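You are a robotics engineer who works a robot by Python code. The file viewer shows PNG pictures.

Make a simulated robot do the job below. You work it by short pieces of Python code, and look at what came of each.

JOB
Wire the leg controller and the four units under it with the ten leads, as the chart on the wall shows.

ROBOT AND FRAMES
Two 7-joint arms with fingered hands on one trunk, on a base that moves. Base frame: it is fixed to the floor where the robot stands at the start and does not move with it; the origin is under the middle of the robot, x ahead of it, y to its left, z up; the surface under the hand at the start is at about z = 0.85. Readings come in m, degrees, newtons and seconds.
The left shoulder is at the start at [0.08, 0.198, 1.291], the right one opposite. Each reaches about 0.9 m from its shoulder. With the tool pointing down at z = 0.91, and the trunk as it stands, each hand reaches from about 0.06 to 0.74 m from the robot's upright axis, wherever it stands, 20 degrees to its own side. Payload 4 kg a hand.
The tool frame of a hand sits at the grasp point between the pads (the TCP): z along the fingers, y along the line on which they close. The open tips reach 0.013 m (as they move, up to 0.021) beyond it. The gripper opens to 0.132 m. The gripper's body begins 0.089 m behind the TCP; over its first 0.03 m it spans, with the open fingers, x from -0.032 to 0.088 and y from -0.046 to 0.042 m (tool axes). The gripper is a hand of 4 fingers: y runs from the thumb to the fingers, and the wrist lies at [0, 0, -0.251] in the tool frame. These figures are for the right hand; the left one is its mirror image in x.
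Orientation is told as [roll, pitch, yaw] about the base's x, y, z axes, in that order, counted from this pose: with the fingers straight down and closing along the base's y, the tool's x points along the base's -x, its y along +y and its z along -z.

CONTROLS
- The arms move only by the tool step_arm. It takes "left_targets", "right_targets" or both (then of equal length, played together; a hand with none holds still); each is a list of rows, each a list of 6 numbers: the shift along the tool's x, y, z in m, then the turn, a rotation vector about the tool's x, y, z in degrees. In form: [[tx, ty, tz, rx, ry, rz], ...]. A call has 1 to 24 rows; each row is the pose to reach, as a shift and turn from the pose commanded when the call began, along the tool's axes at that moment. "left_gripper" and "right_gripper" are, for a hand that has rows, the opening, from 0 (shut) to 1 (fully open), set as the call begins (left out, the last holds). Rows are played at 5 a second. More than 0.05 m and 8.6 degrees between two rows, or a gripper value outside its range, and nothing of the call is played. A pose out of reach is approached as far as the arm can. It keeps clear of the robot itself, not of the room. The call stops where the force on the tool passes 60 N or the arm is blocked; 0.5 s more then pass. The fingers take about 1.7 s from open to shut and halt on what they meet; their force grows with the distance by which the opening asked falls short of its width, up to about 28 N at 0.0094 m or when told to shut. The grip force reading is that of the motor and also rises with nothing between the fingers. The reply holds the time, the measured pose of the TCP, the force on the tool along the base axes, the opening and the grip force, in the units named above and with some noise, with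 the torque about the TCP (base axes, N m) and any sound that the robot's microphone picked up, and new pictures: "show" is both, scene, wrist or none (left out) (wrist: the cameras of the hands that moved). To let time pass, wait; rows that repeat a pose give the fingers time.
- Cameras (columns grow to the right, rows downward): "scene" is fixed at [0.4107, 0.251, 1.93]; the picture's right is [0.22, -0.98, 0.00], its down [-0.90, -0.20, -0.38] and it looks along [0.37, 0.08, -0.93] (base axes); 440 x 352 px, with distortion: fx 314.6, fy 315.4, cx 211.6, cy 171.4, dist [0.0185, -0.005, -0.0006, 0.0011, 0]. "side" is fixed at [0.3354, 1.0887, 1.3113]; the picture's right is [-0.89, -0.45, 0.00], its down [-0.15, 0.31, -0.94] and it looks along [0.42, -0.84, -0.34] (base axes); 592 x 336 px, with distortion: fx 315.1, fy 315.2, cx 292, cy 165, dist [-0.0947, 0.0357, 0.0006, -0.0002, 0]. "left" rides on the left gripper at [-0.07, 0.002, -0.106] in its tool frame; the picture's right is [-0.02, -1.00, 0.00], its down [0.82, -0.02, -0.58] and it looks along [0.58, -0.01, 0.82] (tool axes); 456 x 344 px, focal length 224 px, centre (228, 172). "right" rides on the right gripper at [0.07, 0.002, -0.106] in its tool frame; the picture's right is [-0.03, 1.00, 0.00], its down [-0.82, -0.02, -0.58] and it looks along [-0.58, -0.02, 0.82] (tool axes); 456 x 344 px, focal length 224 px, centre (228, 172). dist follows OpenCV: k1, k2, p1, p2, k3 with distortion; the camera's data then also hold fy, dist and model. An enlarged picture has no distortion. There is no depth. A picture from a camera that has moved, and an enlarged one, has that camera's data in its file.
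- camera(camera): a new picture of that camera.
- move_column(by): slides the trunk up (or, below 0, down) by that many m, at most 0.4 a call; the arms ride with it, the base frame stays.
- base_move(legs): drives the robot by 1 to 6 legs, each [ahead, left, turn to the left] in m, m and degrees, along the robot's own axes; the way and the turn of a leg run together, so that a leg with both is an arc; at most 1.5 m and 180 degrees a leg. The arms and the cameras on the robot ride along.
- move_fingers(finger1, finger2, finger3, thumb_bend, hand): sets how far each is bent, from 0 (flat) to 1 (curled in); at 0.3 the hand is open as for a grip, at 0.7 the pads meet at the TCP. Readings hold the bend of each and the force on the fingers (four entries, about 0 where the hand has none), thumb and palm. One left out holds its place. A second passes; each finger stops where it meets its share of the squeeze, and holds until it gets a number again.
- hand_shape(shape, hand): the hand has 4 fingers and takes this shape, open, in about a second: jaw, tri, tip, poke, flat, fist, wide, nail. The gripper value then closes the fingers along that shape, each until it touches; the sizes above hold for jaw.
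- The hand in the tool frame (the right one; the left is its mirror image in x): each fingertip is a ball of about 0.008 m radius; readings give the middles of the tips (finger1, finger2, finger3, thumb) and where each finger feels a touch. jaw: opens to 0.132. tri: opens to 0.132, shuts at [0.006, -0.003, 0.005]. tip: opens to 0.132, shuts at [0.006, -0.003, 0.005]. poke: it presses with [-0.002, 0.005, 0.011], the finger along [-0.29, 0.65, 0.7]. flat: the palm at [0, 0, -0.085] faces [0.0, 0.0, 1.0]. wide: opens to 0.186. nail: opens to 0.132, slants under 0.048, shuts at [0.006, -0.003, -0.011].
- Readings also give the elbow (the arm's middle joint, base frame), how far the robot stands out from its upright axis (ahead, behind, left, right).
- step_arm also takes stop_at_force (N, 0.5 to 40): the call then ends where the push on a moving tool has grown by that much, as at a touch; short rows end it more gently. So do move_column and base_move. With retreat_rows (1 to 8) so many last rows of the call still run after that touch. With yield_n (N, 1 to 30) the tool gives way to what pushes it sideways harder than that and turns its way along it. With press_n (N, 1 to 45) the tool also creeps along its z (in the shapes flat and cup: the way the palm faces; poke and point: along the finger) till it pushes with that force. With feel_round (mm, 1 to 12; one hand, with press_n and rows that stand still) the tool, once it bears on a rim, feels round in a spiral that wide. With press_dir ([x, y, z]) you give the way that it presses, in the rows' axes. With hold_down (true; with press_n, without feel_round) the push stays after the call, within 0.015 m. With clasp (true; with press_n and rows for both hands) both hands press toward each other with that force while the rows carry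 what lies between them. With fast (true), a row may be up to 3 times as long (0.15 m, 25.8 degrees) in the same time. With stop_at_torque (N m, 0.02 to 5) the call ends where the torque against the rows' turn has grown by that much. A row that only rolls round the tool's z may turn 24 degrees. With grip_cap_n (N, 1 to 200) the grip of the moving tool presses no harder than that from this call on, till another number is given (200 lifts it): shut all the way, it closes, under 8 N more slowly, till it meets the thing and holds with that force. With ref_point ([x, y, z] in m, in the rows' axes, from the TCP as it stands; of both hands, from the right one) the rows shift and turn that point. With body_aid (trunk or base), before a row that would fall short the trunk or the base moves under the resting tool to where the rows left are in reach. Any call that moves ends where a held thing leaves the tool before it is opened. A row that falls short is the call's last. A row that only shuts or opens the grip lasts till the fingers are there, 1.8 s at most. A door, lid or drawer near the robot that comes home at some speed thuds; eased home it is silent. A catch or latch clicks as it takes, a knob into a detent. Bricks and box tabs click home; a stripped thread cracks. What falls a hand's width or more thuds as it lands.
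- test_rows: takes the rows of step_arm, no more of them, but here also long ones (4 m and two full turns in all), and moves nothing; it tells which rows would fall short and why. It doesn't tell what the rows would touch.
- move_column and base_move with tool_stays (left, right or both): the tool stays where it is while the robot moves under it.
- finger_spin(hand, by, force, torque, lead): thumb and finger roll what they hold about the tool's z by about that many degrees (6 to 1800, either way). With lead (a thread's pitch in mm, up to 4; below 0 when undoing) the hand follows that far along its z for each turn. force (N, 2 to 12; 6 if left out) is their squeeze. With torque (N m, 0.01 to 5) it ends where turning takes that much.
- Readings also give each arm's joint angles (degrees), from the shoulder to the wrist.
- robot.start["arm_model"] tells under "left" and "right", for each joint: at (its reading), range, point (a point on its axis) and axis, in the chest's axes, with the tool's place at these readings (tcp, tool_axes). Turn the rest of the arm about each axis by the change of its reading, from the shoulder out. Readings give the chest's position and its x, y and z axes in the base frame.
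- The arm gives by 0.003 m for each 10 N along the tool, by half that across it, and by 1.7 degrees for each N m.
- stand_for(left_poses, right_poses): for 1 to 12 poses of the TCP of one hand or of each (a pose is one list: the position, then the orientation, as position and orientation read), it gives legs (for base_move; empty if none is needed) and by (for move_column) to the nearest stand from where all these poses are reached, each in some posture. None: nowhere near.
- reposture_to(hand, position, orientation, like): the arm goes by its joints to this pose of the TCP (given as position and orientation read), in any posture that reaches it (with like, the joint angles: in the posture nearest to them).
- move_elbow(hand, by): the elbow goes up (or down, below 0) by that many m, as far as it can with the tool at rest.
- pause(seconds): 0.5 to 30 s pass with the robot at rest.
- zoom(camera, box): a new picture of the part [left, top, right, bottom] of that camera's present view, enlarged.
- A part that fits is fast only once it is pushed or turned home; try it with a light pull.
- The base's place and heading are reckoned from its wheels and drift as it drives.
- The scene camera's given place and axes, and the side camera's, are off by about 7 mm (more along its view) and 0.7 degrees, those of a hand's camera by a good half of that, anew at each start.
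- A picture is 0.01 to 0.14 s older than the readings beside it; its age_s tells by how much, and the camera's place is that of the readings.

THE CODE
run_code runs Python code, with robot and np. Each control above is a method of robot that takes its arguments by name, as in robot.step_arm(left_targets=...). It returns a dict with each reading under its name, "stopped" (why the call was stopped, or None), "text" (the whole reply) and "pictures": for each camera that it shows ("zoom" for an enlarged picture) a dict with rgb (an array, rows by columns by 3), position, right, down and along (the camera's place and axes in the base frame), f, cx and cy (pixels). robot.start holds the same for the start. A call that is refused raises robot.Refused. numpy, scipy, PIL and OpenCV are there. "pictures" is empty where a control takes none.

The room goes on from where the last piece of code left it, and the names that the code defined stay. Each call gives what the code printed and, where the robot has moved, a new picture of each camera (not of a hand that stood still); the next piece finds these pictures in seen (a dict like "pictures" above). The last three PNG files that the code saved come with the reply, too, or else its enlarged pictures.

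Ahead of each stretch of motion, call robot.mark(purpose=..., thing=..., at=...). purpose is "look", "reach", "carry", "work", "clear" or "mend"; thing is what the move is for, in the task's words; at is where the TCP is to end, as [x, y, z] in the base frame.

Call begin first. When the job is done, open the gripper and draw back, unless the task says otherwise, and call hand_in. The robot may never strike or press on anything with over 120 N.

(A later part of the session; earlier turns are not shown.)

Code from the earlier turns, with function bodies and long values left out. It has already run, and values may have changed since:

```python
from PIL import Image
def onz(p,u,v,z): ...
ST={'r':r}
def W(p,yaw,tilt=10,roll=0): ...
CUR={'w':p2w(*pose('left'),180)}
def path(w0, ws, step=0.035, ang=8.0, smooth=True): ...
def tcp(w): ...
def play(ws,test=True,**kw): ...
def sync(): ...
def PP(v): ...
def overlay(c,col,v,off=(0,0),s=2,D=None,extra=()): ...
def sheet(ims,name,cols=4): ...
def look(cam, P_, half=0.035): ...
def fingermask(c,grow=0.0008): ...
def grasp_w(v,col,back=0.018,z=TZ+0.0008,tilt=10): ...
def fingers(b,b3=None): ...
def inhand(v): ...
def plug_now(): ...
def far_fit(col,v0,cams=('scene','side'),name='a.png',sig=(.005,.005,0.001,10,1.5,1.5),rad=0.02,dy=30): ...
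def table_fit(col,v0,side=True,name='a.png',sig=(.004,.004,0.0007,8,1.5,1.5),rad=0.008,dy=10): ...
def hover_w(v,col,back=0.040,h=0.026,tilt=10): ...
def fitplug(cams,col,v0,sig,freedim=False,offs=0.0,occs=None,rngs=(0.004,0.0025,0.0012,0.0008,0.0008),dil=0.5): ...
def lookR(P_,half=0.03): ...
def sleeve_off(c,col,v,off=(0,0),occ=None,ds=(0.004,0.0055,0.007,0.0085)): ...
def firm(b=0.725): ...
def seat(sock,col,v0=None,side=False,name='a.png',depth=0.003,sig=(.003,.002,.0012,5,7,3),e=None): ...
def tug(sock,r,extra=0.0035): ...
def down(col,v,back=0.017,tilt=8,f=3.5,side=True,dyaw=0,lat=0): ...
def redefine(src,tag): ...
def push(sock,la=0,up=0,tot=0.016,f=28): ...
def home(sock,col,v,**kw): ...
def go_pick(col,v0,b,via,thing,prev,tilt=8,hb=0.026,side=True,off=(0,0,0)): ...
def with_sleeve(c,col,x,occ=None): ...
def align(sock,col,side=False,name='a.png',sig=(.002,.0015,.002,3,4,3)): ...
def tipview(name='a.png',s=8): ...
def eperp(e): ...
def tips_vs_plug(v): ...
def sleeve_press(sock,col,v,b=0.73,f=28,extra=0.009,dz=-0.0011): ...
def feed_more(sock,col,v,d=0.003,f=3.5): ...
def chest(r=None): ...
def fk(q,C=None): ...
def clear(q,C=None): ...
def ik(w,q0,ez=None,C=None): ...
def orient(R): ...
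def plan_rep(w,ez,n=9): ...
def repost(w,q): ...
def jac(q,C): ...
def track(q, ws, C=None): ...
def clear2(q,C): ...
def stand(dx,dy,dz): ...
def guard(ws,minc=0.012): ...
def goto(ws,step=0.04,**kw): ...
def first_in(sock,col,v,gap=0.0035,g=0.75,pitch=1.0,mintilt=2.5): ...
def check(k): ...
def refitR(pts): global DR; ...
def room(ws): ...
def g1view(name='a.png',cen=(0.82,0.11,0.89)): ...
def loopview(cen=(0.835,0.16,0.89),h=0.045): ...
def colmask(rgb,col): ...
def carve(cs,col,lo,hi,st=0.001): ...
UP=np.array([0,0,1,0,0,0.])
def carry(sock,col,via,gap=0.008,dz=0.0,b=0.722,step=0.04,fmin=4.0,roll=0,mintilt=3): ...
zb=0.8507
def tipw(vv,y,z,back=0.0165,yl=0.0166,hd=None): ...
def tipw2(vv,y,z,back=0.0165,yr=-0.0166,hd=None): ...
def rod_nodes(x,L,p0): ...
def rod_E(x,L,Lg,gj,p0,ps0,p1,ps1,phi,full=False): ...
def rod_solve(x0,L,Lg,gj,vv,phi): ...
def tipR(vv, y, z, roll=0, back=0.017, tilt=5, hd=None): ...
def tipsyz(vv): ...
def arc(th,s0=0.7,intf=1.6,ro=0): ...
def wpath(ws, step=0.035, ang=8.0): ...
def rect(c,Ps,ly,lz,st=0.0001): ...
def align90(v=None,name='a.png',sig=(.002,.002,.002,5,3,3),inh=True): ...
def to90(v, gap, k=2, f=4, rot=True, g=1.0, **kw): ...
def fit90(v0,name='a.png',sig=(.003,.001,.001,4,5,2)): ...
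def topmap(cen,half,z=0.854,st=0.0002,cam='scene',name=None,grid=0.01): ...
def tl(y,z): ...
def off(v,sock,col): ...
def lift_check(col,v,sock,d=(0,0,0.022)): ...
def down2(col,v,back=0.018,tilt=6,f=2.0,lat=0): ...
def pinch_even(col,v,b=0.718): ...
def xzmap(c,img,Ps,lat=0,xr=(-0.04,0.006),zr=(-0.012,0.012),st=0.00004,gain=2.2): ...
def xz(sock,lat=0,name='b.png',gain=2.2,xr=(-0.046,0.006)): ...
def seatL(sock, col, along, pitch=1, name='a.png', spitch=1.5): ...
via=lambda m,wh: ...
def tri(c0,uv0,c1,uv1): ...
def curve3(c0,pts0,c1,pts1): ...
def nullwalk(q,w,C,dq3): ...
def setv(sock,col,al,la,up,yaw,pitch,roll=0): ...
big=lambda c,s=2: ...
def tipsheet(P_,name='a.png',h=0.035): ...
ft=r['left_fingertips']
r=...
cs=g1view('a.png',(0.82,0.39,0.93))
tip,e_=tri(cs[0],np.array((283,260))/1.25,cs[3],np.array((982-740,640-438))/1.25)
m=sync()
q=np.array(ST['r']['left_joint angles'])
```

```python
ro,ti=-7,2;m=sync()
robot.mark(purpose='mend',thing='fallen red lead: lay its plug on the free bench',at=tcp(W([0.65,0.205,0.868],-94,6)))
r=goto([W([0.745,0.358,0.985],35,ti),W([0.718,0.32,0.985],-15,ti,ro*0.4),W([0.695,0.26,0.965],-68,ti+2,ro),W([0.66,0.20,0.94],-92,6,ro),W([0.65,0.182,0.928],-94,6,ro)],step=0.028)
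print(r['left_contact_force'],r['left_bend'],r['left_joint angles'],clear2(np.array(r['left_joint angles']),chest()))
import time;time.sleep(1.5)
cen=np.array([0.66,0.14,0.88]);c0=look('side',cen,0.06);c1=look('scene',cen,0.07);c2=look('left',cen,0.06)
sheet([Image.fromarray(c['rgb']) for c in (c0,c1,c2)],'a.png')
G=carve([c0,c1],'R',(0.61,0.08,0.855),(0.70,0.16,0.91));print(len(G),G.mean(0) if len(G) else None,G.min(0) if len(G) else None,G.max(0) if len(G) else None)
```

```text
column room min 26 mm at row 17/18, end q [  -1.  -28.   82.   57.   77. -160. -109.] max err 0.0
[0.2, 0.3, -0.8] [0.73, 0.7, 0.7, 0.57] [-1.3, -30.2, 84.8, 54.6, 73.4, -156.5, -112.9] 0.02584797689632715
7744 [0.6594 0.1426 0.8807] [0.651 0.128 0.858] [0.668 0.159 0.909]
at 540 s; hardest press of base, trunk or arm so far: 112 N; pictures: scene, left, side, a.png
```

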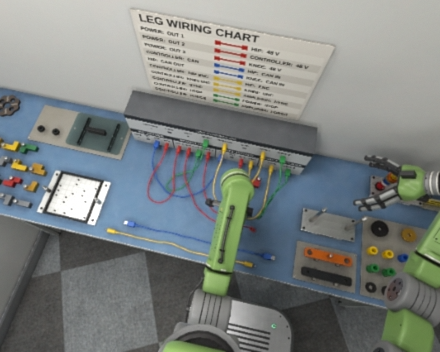

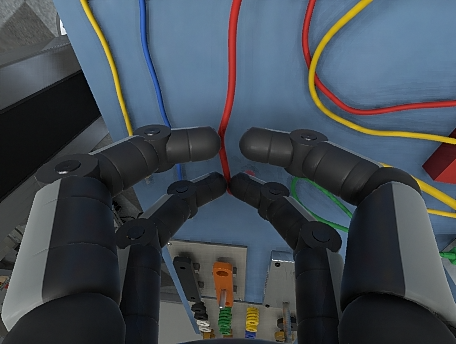

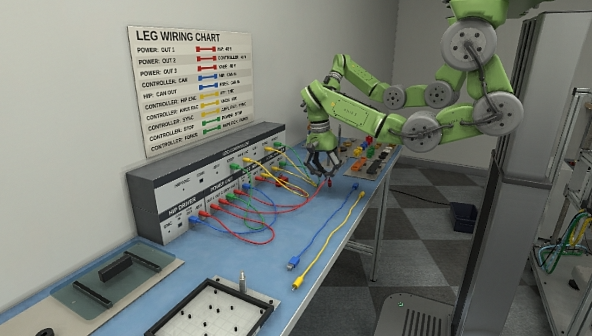

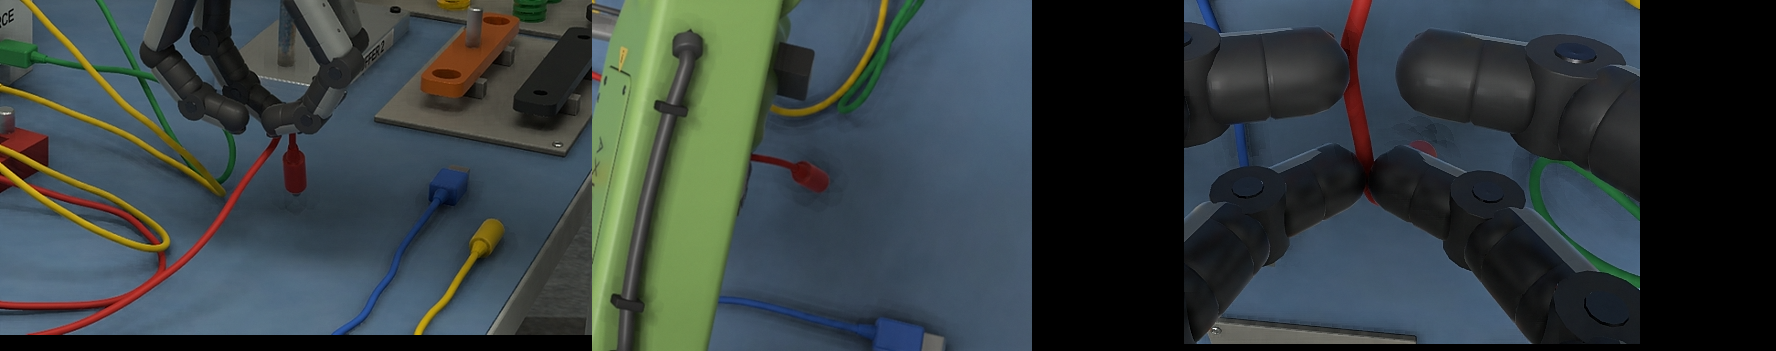

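```python
m=sync()
vias=[W([0.646,0.188,0.912],-96,6,-7),W([0.644,0.205,0.886],-98,6,-5),W([0.644,0.218,0.864],-98,6,-2)]
P=path(m,vias,step=0.014);guard(P)
r=play(P,test=False);print(r['left_contact_force'],r['left_bend'],r['left_joint angles'],clear2(np.array(r['left_joint angles']),chest()))
im,px_=topmap((0.66,0.17),0.11,z=0.856,st=0.0003,name='b.png',grid=0.02)
```

```text
column room min 25 mm at row 4/6, end q [   5.  -26.   61.   72.   62. -143. -135.] max err 0.2
[-0.4, 0.3, 0.0] [0.73, 0.7, 0.7, 0.57] [4.5, -30.1, 67.8, 68.1, 59.5, -140.0, -137.1] 0.017397779951928167
at 542 s; hardest press of base, trunk or arm so far: 112 N; pictures: scene, left, side, b.png
```

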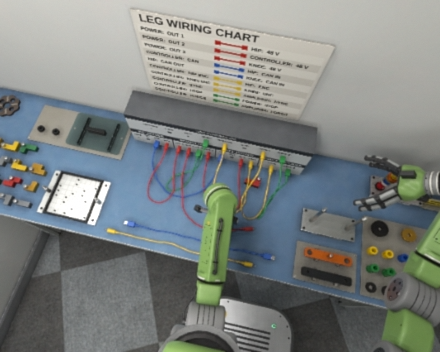

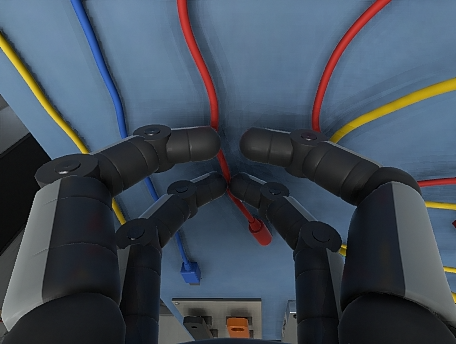

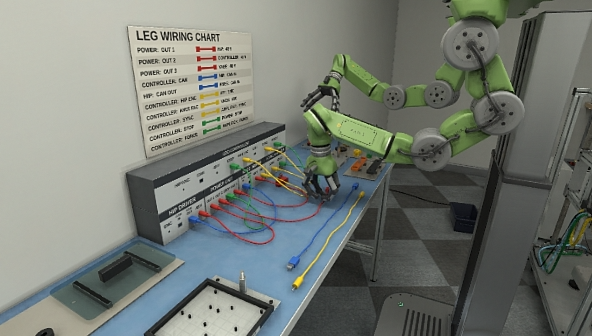

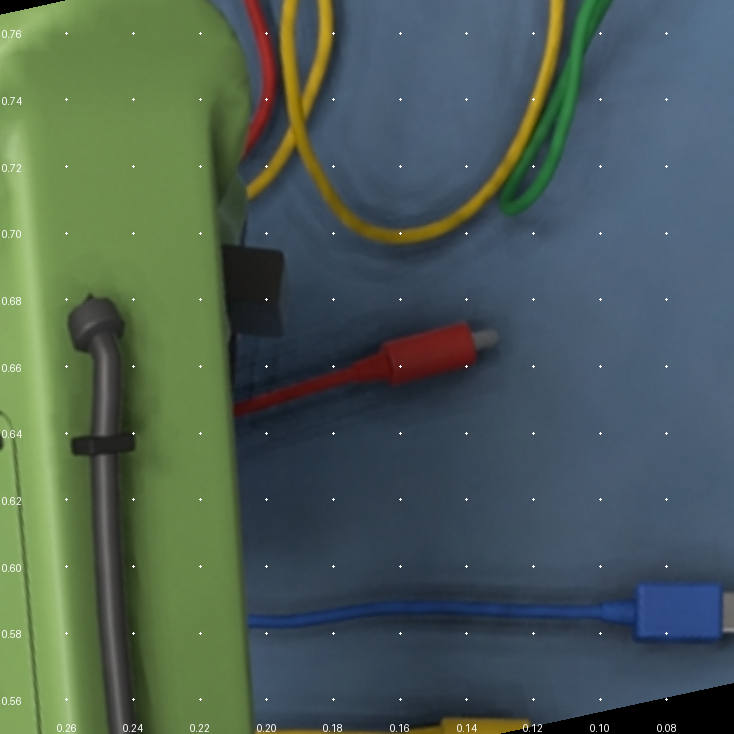

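```python
robot.mark(purpose='clear',thing='cord of the red lead',at=tcp(sync()+UP*0.02))
r=fingers(0.66);print(r['left_fingertips'][1:3])
im,px_=topmap((0.66,0.17),0.11,z=0.856,st=0.0003,name='b.png',grid=0.02)
cs=tipsheet(sync()[:3])
```

```text
[[0.0184, 0.0147, 0.0052], [0.0178, -0.015, 0.0041]]
at 543 s; hardest press of base, trunk or arm so far: 112 N; pictures: scene, side, b.png, a.png
```

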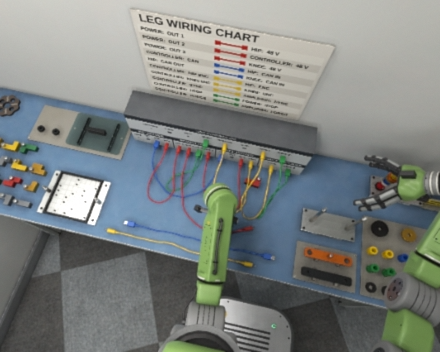

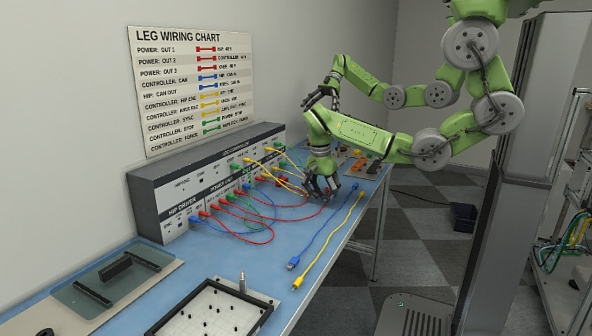

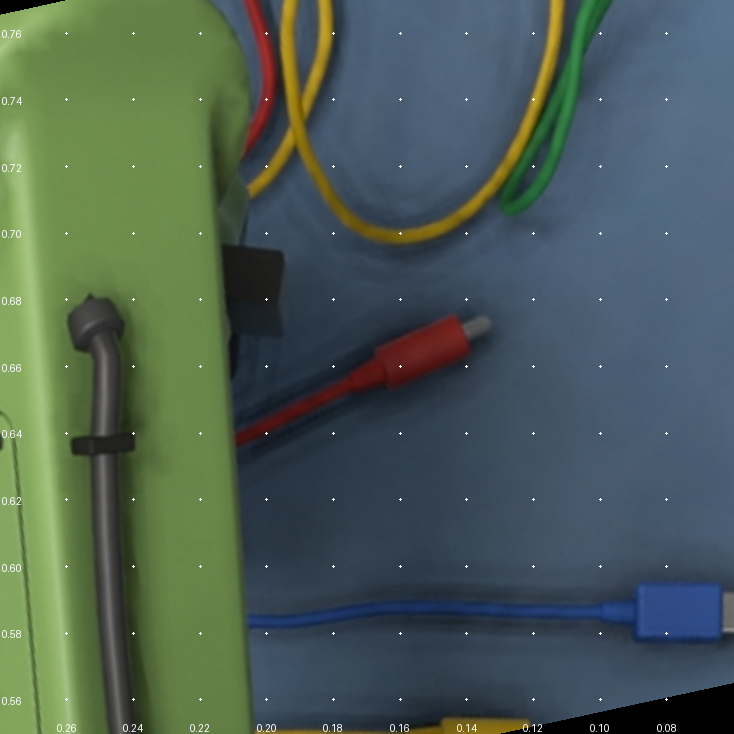

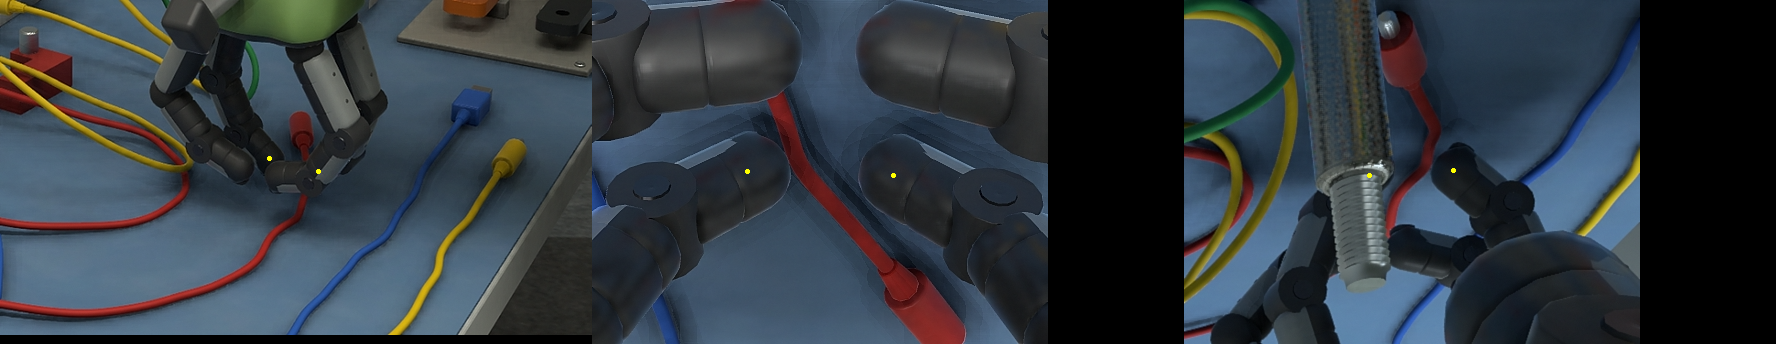

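```python
v0=far_fit('R',np.r_[0.670,0.141,zb+0.00625,-66,0,0],rad=0.004,dy=6,name='b.png',cams=('scene',))
m=sync();wh=hover_w(v0,'R',back=0.034,h=0.016,tilt=6)
robot.mark(purpose='reach',thing='red lead plug for CONTROLLER 48 V',at=tcp(grasp_w(v0,'R',back=0.032,tilt=6)))
r=goto([m+[0.001,-0.004,0.012,4,0,0.5],wh],step=0.02);print(r['left_contact_force'],clear2(np.array(r['left_joint angles']),chest()))
v=table_fit('R',v0,rad=0.005,dy=6);print(v,inhand(v))
```

```text
plug [  0.6696   0.1417   0.857  -66.3231  -0.1448   0.0015] edges [99] res 0.08 q 0.42
column room min 15 mm at row 1/4, end q [  -3.  -36.   72.   70.   52. -130. -105.] max err 0.0
[1.6, -0.2, 0.2] 0.030276086854940838
plug [  0.67     0.1423   0.8576 -65.961    1.916    0.1732] edges [91, 74] res 0.18 offs [ 2.1 -0.2]
[  0.67     0.1423   0.8576 -65.961    1.916    0.1732] (array([ 0.0323, -0.0005, -0.0169]), np.float64(0.1438802554175993))
at 544 s; hardest press of base, trunk or arm so far: 112 N; pictures: scene, left, side, b.png, a.png
```

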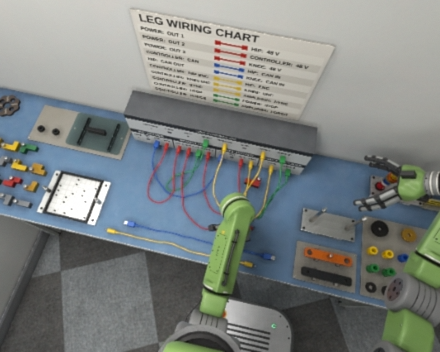

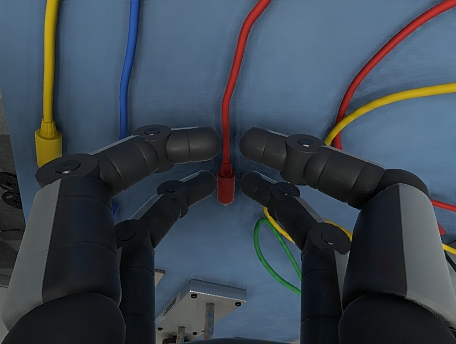

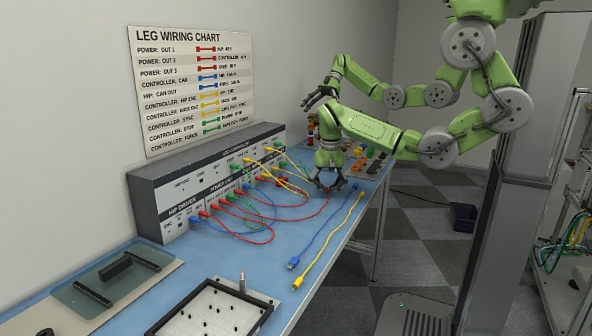

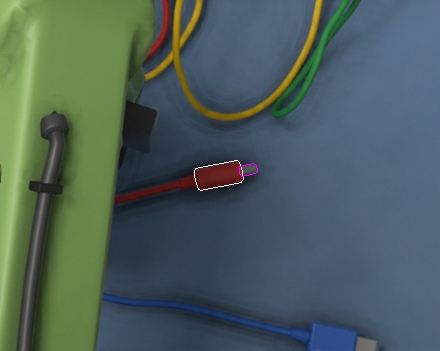

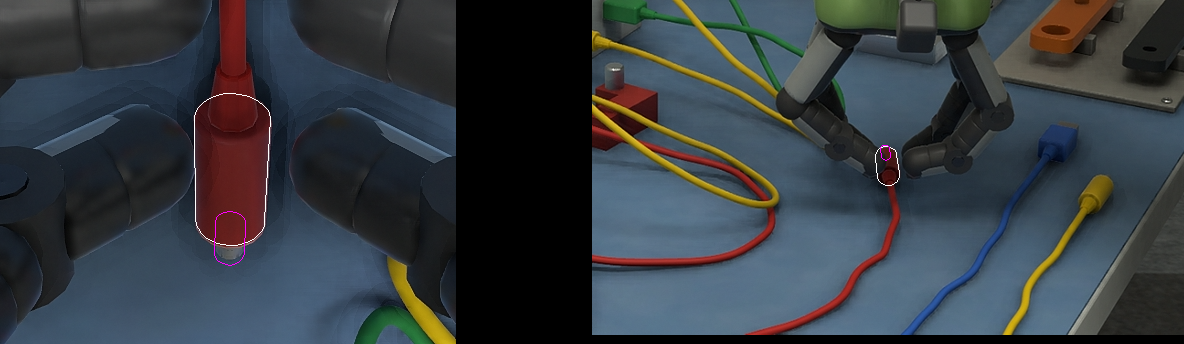

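```python
v=down2('R',v,0.0328);print(v,inhand(v),clear2(np.array(ST['r']['left_joint angles']),chest()),ST['r']['left_fingertips'][1:3])
```

```text
column room min 30 mm at row 1/4, end q [  -3.  -35.   69.   70.   50. -126. -107.] max err 0.0
STOPPED stopped in row 4 (left hand): the force on the tool changed by as much as was asked; the commanded pose now lies on the row's line, as far along as the tool got
down at [  0.6573   0.1727   0.8598 -66.1908   6.0468  -0.1246] [1.0, 0.6, 0.0] [0.0, 0.0, 0.1, 0.0, 0.1, 0.0] None
plug [  0.6701   0.1421   0.8576 -65.9785   1.6318   0.1843] edges [95, 92] res 0.12 offs [1.9 0.2]
right tip back 32.8 y -14.0 z 9.0
left tip back 33.4 y 15.7 z 9.9
[  0.6701   0.1421   0.8576 -65.9785   1.6318   0.1843] (array([ 0.0332, -0.0006, -0.0022]), np.float64(0.21234627338310474)) 0.02974799203207899 [[0.0184, 0.0147, 0.0052], [0.0178, -0.015, 0.0041]]
at 546 s; hardest press of base, trunk or arm so far: 112 N; pictures: scene, left, side, a.png
```

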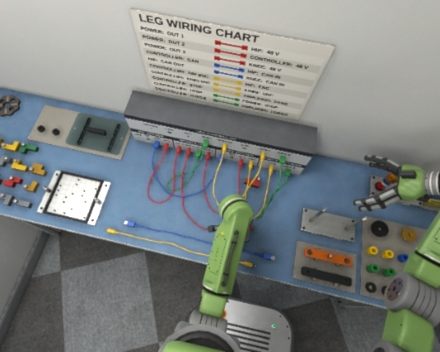

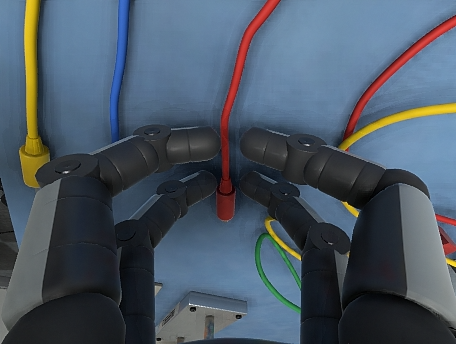

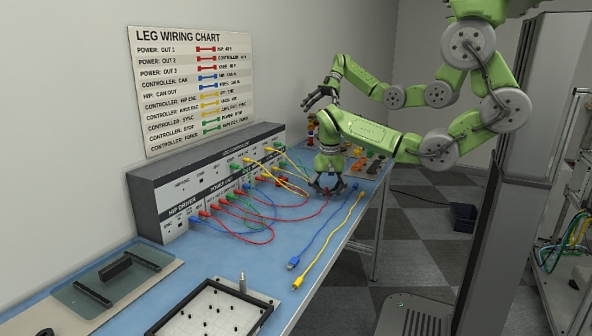

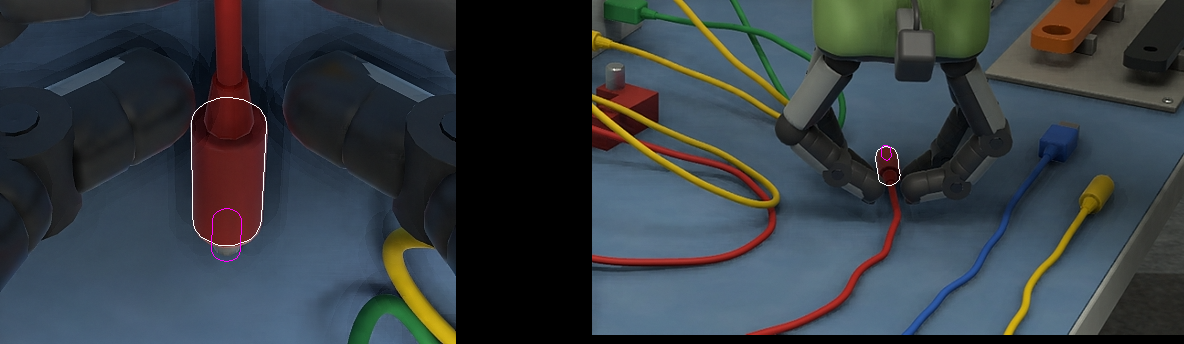

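```python
m=sync();a=np.radians(v[3]);u=np.array([np.cos(a),np.sin(a),0]);n=np.array([-np.sin(a),np.cos(a),0])
r=play([m+np.r_[u*0.0006-n*0.0009+[0,0,-0.0014],0,0,0]],test=False);print(r['left_contact_force'],r['left_finger forces'],CUR['m']);tipsyz(v)
```

```text
[0.3, 0.6, 2.2] [0.1, 1.0, 1.6, 0.0, 0.0, 0.1] [  0.6562   0.1707   0.8588 -66.1436   6.1262   0.1137]
right tip back 31.4 y -15.8 z 7.9
left tip back 32.0 y 13.9 z 9.0
at 546 s; hardest press of base, trunk or arm so far: 112 N; pictures: scene, side
```

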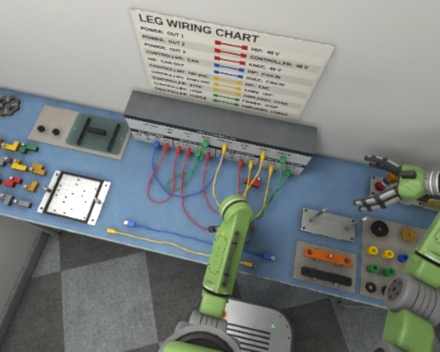

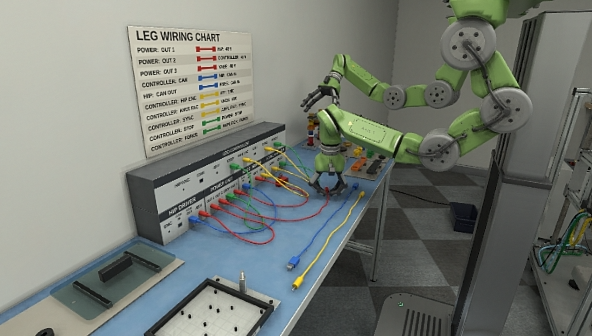

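```python
v,ok=pinch_even('R',v,0.735);print(ok,ST['r']['left_bend']);tipsyz(v)
```

```text
pinch [0.1, 4.0, 3.3, 0.1, 0.0, 0.0] [[0.0181, 0.009, 0.0043], [0.0176, -0.0095, 0.0035]] [-0.3, 1.2, 1.1]
plug [  0.668    0.1424   0.8574 -65.9874   3.1803   0.0749] edges [49, 51] res 0.11 offs [-0.8 -1.2]
inhand (array([ 0.0317,  0.0006, -0.0005]), np.float64(0.16431922242560404))
[None, [0.0188, 0.0036, 0.0071], [0.0186, -0.0032, 0.0065], None]
False [0.73, 0.7, 0.7, 0.9]
right tip back 31.7 y -9.5 z 7.9
left tip back 32.2 y 9.0 z 8.7
at 548 s; hardest press of base, trunk or arm so far: 112 N; pictures: scene, side, b.png
```

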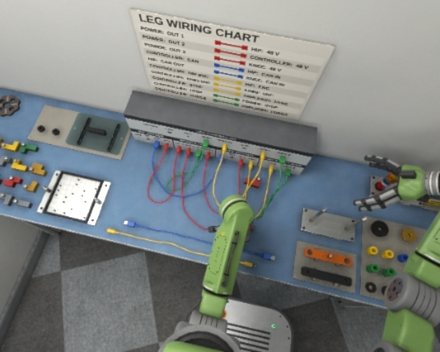

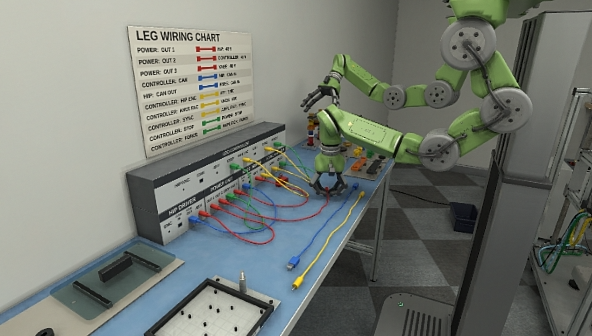

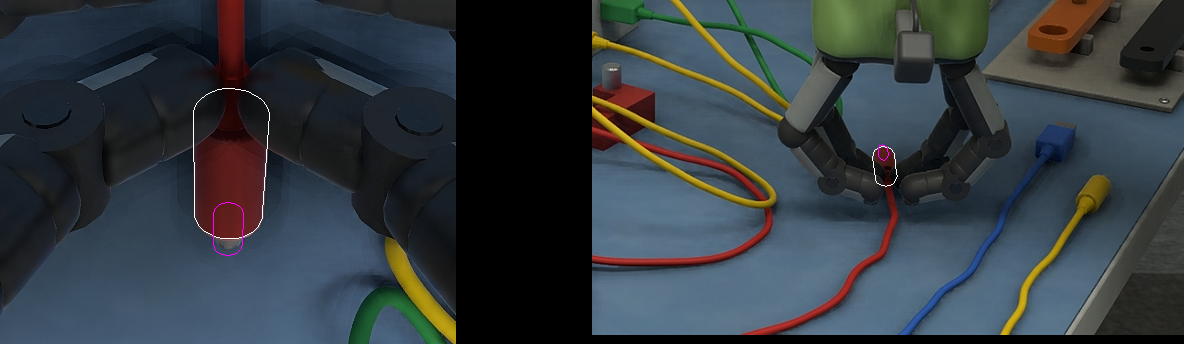

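```python
r=lift_check('R',v,'C_48',d=(0.008,0.004,0.02))
v1=plug_now();print(v1)
cen=v1[:3]-0.015*PP(v1)[1][:,0];c0=look('left',cen,0.03);c1=look('side',cen,0.04);c2=lookR(cen,0.04)
x,ne,me=fitplug([c0,c1],'R',v1,(.002,.002,.002,4,8,.01),False,[0.7,1.5],occs=[fingermask(c0),fingermask(c1)],rngs=(0.004,0.0025,0.0015,0.0012));print(x,ne,me)
sheet([overlay(c0,'R',x[:6],x[9:11],1),overlay(c1,'R',x[:6],x[11:13],1),overlay(c2,'R',x[:6],(0,0),1)],'a.png')
```

```text
column room min 28 mm at row 2/2, end q [  -3.  -35.   73.   68.   53. -130. -105.] max err 0.0
lifted [0.7, -0.1, 0.3] [3.1, 3.0] [[0.0181, 0.009, 0.0043], [0.0176, -0.0095, 0.0035]] [None, [0.019, 0.0024, 0.007], [0.0193, -0.0019, 0.0069], None]
[  0.6778   0.1466   0.8768 -66.0073  -0.0279   0.156 ]
[  0.6784   0.1471   0.8748 -64.5229  -0.293    0.156   -0.2436  -0.4471  -0.       0.1313   0.0789   1.5752   1.7387] [61, 38] 0.1094754587491123
at 548 s; hardest press of base, trunk or arm so far: 112 N; pictures: scene, left, side, a.png
```

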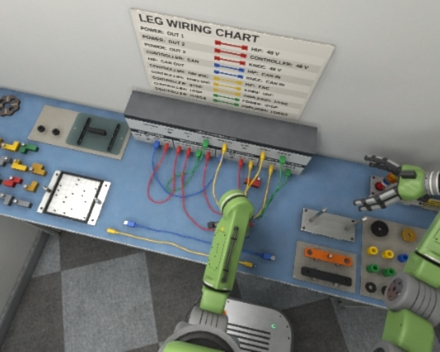

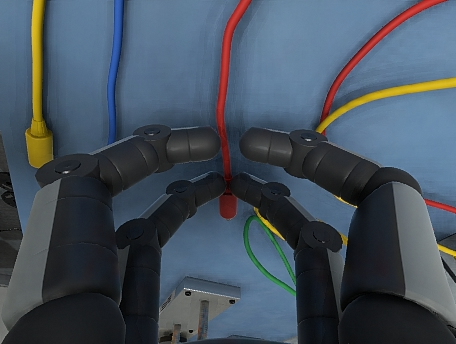

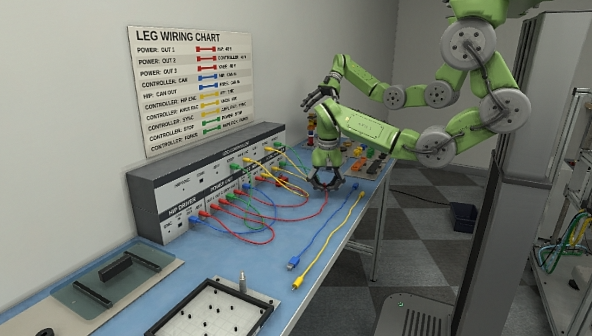

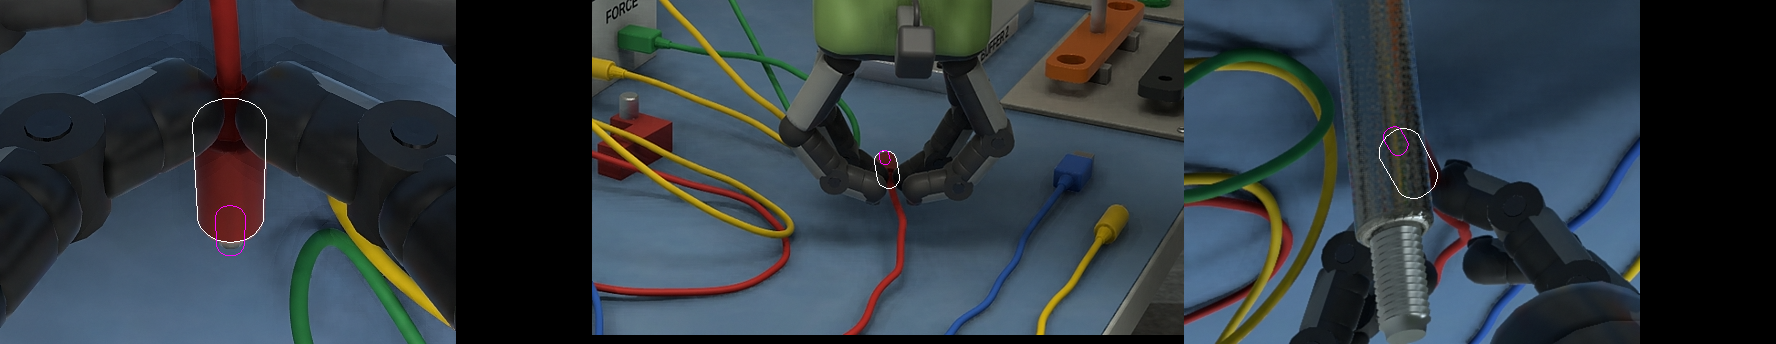

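```python
m=sync();wd=m.copy();wd[2]=0.8603
robot.mark(purpose='mend',thing='red lead plug: set down to grip its body',at=tcp(wd))
r=play(path(m,[wd],step=0.01),test=False);print(r['left_contact_force'],r['left_finger forces'],CUR['m'],r['stopped'])
r=fingers(0.657);print(r['left_fingertips'][1:3])
v=x[:6].copy();v[2]=zb+0.00625;v[4]=0
v=table_fit('R',v,rad=0.004,dy=6);print(v,inhand(v));tipsyz(v)
```

```text
[-0.4, 0.2, -0.7] [0.0, 2.9, 2.9, 0.0, 0.1, 0.0] [  0.6645   0.1737   0.8605 -66.2308   6.0992  -0.1304] None
[[0.018, 0.018, 0.0047], [0.0179, -0.0172, 0.0052]]
plug [  0.6804   0.1458   0.8572 -58.8448   1.8115   0.1485] edges [98, 83] res 0.13 offs [0.9 0.1]
[  0.6804   0.1458   0.8572 -58.8448   1.8115   0.1485] (array([ 0.0318,  0.0036, -0.0033]), np.float64(7.396644499200136))
right tip back 34.4 y -17.3 z 10.1
left tip back 29.9 y 17.6 z 9.6
at 550 s; hardest press of base, trunk or arm so far: 112 N; pictures: scene, left, side, a.png
```

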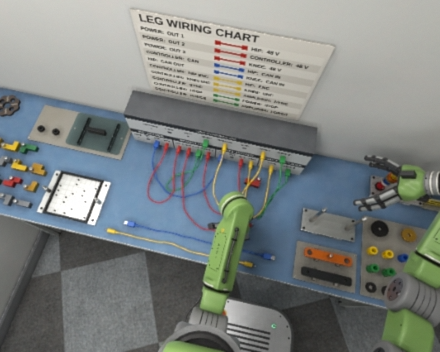

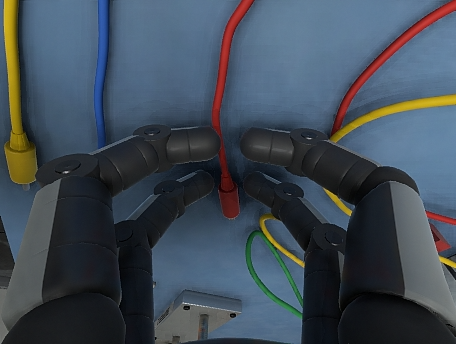

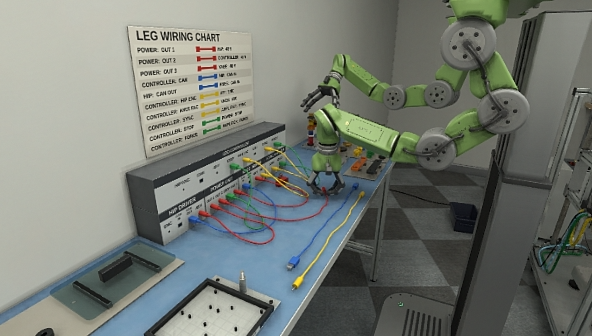

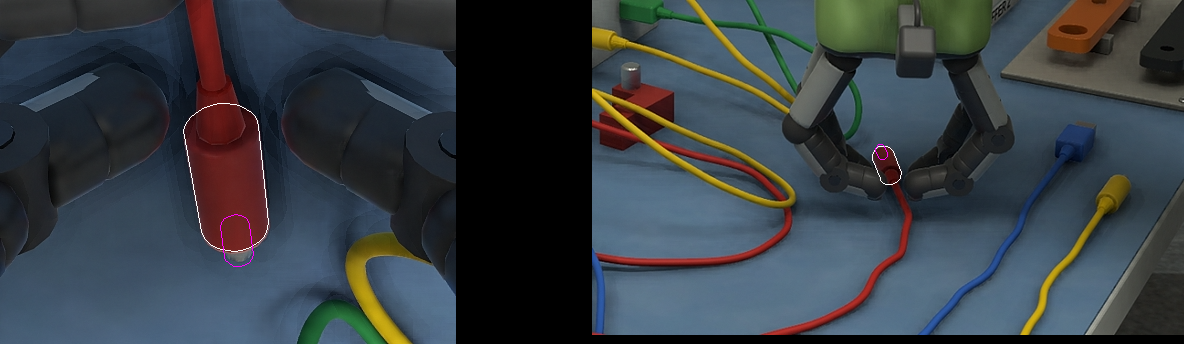

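```python
m=sync();wg=grasp_w(v,'R',back=0.0185,tilt=6);a=np.radians(v[3]);n=np.array([-np.sin(a),np.cos(a)]);ft=ST['r']['left_fingertips'];wg[:2]+=n*(ft[1][1]+ft[2][1])/2
robot.mark(purpose='reach',thing='red lead plug for CONTROLLER 48 V',at=tcp(wg))
P=[(m+wg)/2+UP*0.003,wg+UP*0.003,wg+UP*0.0005,wg-UP*0.0012,wg-UP*0.003];guard(P)
r=play(P,test=False,stop_at_force=2.0);print(CUR['m'],r['left_contact_force'],r['left_finger forces'],r.get('left_touch'))
v=table_fit('R',v,rad=0.002,dy=3);print(v,inhand(v));tipsyz(v)
```

```text
column room min 32 mm at row 1/5, end q [  -6.  -33.   70.   67.   48. -124. -100.] max err 0.1
STOPPED stopped in row 5 (left hand): the force on the tool changed by as much as was asked; the commanded pose now lies on the row's line, as far along as the tool got
[  0.6692   0.1636   0.8605 -58.6999   5.9545   0.1573] [0.3, -0.1, 0.1] [0.0, 0.1, 0.0, 0.1, 0.0, 0.0] None
plug [  0.6791   0.1461   0.8574 -58.9229   2.3846   0.2596] edges [83, 67] res 0.17 offs [-1.  -0.1]
[  0.6791   0.1461   0.8574 -58.9229   2.3846   0.2596] (array([ 0.0201, -0.0007, -0.0032]), np.float64(-0.22301632218605505))
right tip back 19.9 y -15.3 z 9.5
left tip back 19.3 y 17.0 z 10.2
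at 552 s; hardest press of base, trunk or arm so far: 112 N; pictures: scene, left, side, a.png
```

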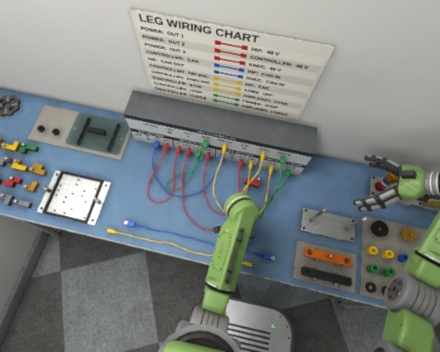

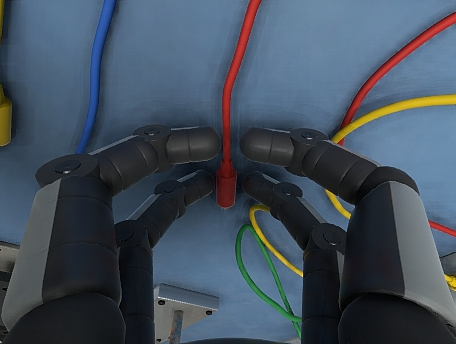

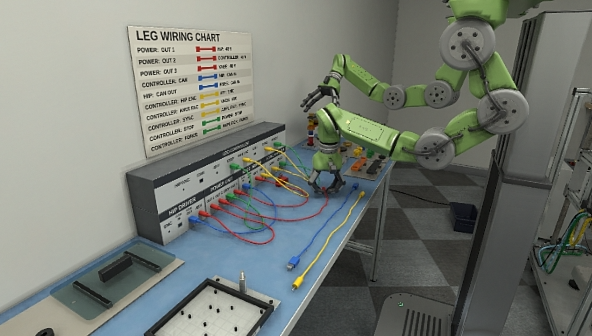

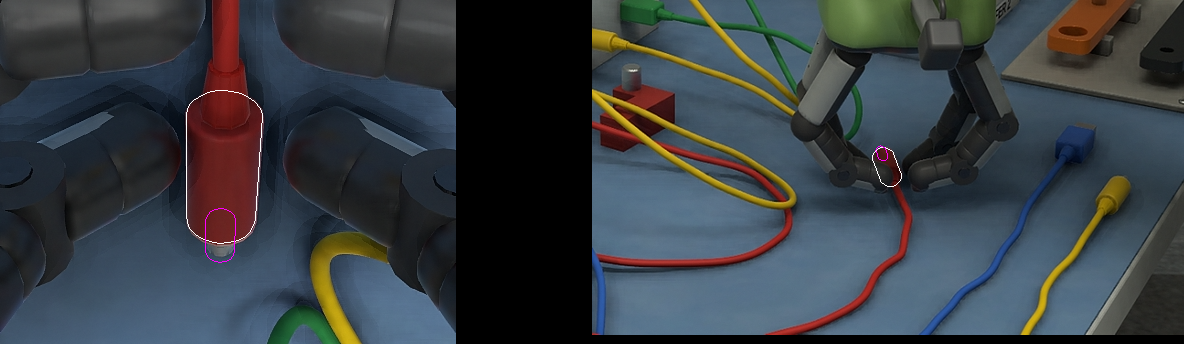

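```python
m=sync();a=np.radians(v[3]);u=np.array([np.cos(a),np.sin(a),0]);n=np.array([-np.sin(a),np.cos(a),0])
r=play([m+np.r_[u*0.0012-n*0.0004+[0,0,-0.0024],0,0,0]],test=False);print(r['left_contact_force'],r['left_finger forces'],CUR['m']);tipsyz(v)
if min(r['left_finger forces'][1:3])>0.5:
    v,ok=pinch_even('R',v,0.722);print(ok,ST['r']['left_bend']);tipsyz(v)
```

```text
[-0.5, 1.2, 5.3] [0.0, 3.1, 1.8, 0.0, 0.0, 0.1] [  0.6708   0.1631   0.8594 -58.7663   6.0059   0.2961]
right tip back 18.7 y -14.2 z 8.4
left tip back 18.0 y 18.1 z 9.1
pinch [0.0, 7.3, 4.7, 0.0, 0.0, 0.0] [[0.0179, 0.0117, 0.0058], [0.0177, -0.0121, 0.006]] [-1.1, 2.2, 6.9]
plug [  0.6805   0.1467   0.8576 -58.9692   2.7564   0.4365] edges [48, 60] res 0.13 offs [-0.4  0.2]
inhand (array([ 0.0187,  0.0007, -0.0027]), np.float64(-0.18106599682545266))
[None, [0.0159, 0.008, 0.0115], [0.0165, -0.0064, 0.0087], None]
False [0.73, 0.67, 0.67, 0.55]
right tip back 18.7 y -12.4 z 8.8
left tip back 19.0 y 11.4 z 8.7
at 553 s; hardest press of base, trunk or arm so far: 112 N; pictures: scene, side, b.png
```

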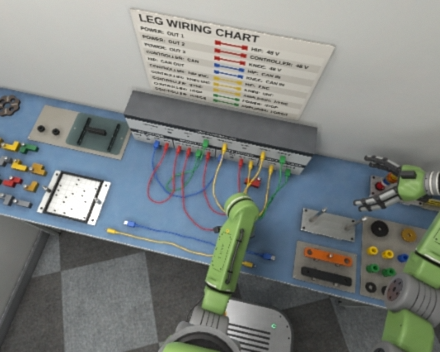

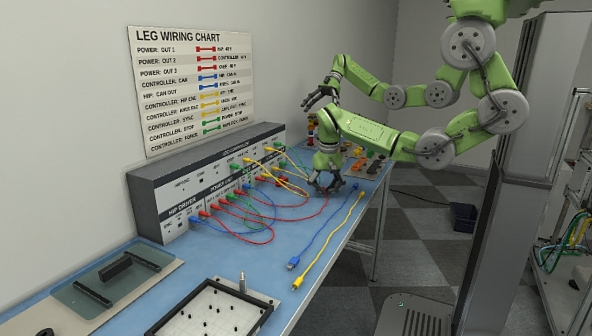

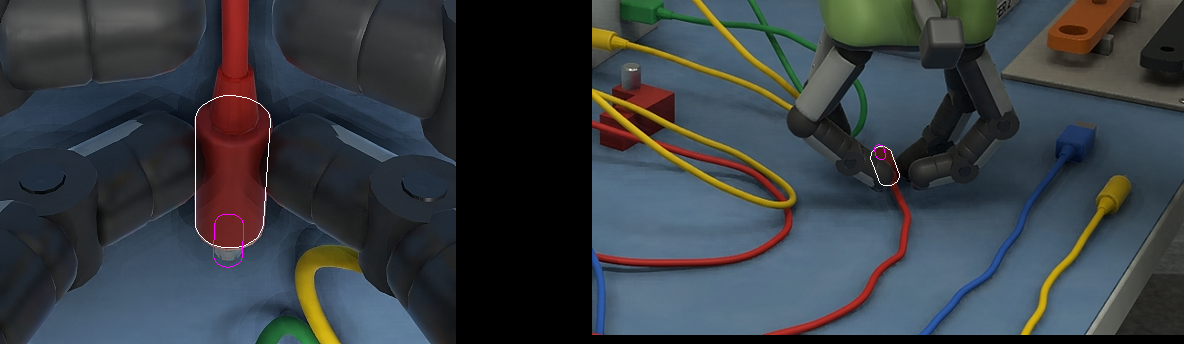

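```python
r=lift_check('R',v,'C_48',d=(0.010,0.008,0.022))
v1=plug_now();print(v1)
cen=v1[:3]-0.012*PP(v1)[1][:,0];c0=look('left',cen,0.03);c1=look('side',cen,0.04)
x,ne,me=fitplug([c0,c1],'R',v1,(.002,.002,.002,4,8,.01),False,[0.7,1.5],occs=[fingermask(c0),fingermask(c1)],rngs=(0.004,0.0025,0.0015,0.0012));print(x,ne,me)
sheet([overlay(c0,'R',x[:6],x[9:11],1),overlay(c1,'R',x[:6],x[11:13],1)],'a.png')
```

```text
column room min 31 mm at row 2/2, end q [  -4.  -33.   73.   65.   51. -128.  -98.] max err 0.1
STOPPED stopped in row 2 (left hand): the held thing left the tool; the commanded pose is now the measured one
lifted [0.0, -0.4, -0.2] [0.1, 0.0] [[0.0189, 0.0081, 0.0054], [0.0182, -0.0083, 0.0041]] None
[  0.6921   0.1551   0.878  -58.7804  -0.2707   0.4379]
[  0.6905   0.1561   0.8761 -59.3341   9.3264   0.4379  -0.6472  -0.      -0.      -0.0187  -0.0538   0.       0.    ] [10, 0] 0.9472792360563748
at 555 s; hardest press of base, trunk or arm so far: 112 N; pictures: scene, left, side, a.png
```

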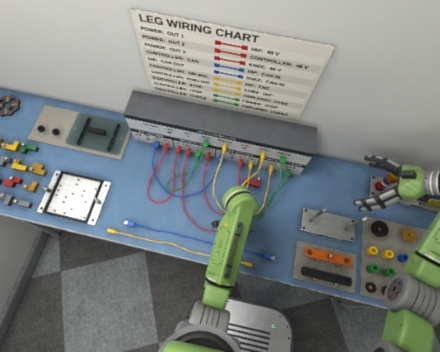

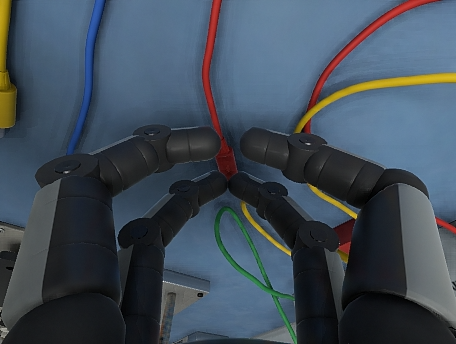

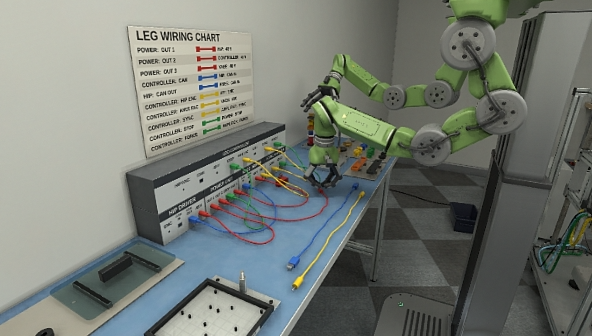

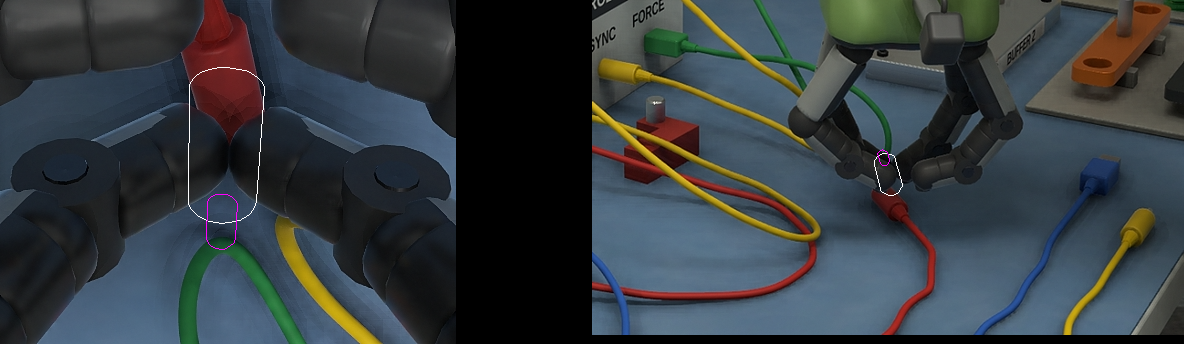

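```python
robot.mark(purpose='mend',thing='red lead plug for CONTROLLER 48 V',at=tcp(sync()-UP*0.02))
r=fingers(0.662);print(r['left_fingertips'][1:3])
cen=np.array([0.68,0.168,0.857]);c0=look('left',cen,0.04);c1=look('side',cen,0.04)
f_=onz(c1,228,168,0.857);print(f_)
v=table_fit('R',np.r_[0.69,0.155,zb+0.00625,-45,0,0],rad=0.01,dy=15);print(v,inhand(v));tipsyz(v)
Image.fromarray(c0['rgb']).resize((912,688)).save('b.png')
```

```text
[[0.0184, 0.0149, 0.0047], [0.0186, -0.0141, 0.0065]]
[0.7124 0.188  0.857 ]
plug [  0.6929   0.1578   0.8573 -46.3283   0.6988  -0.0604] edges [81, 78] res 0.13 offs [ 2.3 -0.1]
[  0.6929   0.1578   0.8573 -46.3283   0.6988  -0.0604] (array([ 0.0166,  0.0026, -0.0223]), np.float64(12.270716230449466))
right tip back 19.6 y -13.7 z 29.2
left tip back 13.1 y 14.6 z 27.5
at 555 s; hardest press of base, trunk or arm so far: 112 N; pictures: scene, side, a.png, b.png
```

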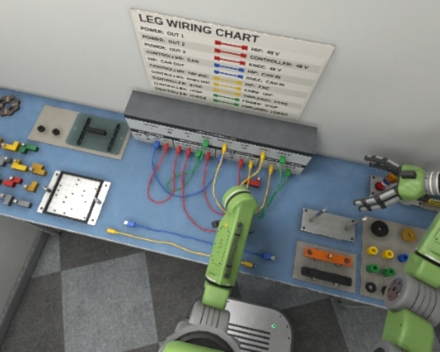

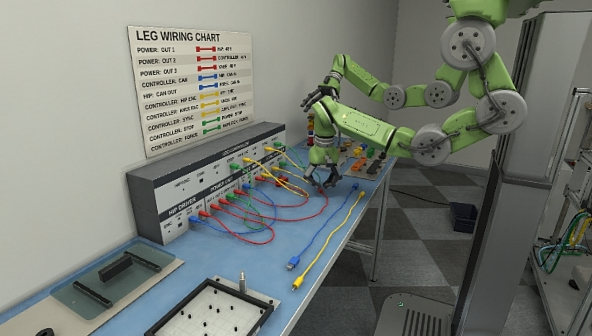

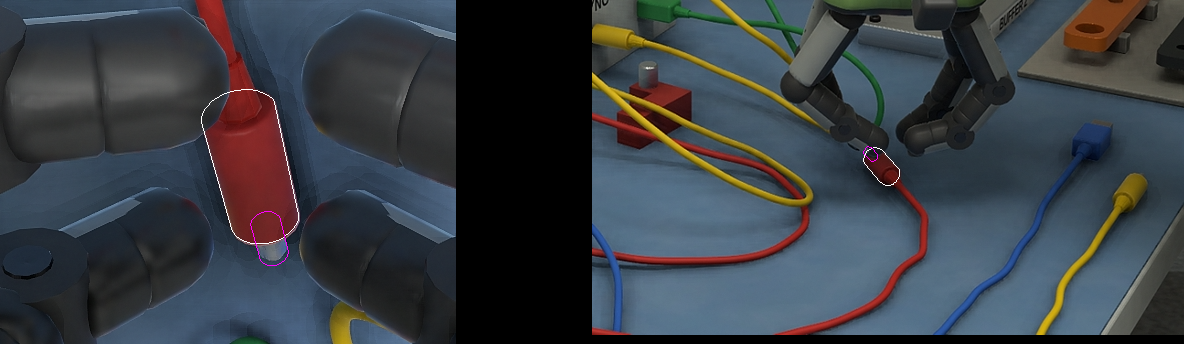

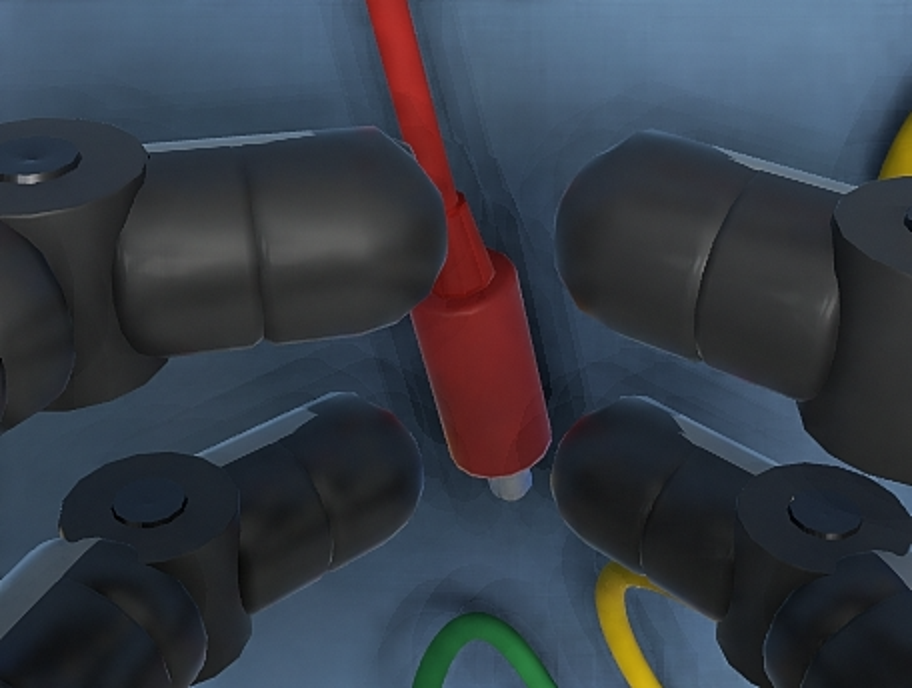

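```python
def down3(col,v,back=0.0175,tilt=5,pn=2.2,lat=0.0):
    wg=grasp_w(v,col,back=back,tilt=tilt);a=np.radians(v[3]);n=np.array([-np.sin(a),np.cos(a)]);wg[:2]+=n*lat
    m=sync();P=path(m,[wg+UP*0.013,wg+UP*0.005],step=0.014)+[wg+UP*0.0025,wg+UP*0.002];guard(P)
    r=play(P,test=False);print('above',CUR['m'],r['left_contact_force'])
    return wg
wg=down3('R',v)
v=table_fit('R',v,rad=0,sig=(.002,.002,0.0007,5,3,1.5));print(v,inhand(v));tipsyz(v)
```

```text
column room min 33 mm at row 1/4, end q [  -5.  -33.   72.   64.   46. -124.  -88.] max err 0.0
above [  0.6804   0.1718   0.8628 -46.5449   5.0214  -0.0981] [-0.2, -0.4, -0.7]
plug [  0.6925   0.1579   0.8574 -46.5213   1.6535   0.0077] edges [88, 0] res 0.14 offs [0. 0.]
[  0.6925   0.1579   0.8574 -46.5213   1.6535   0.0077] (array([ 0.0185, -0.0007, -0.0054]), np.float64(0.023605153614624896))
right tip back 18.1 y -14.2 z 12.5
left tip back 17.7 y 14.8 z 10.7
at 557 s; hardest press of base, trunk or arm so far: 112 N; pictures: scene, left, side, a.png
```

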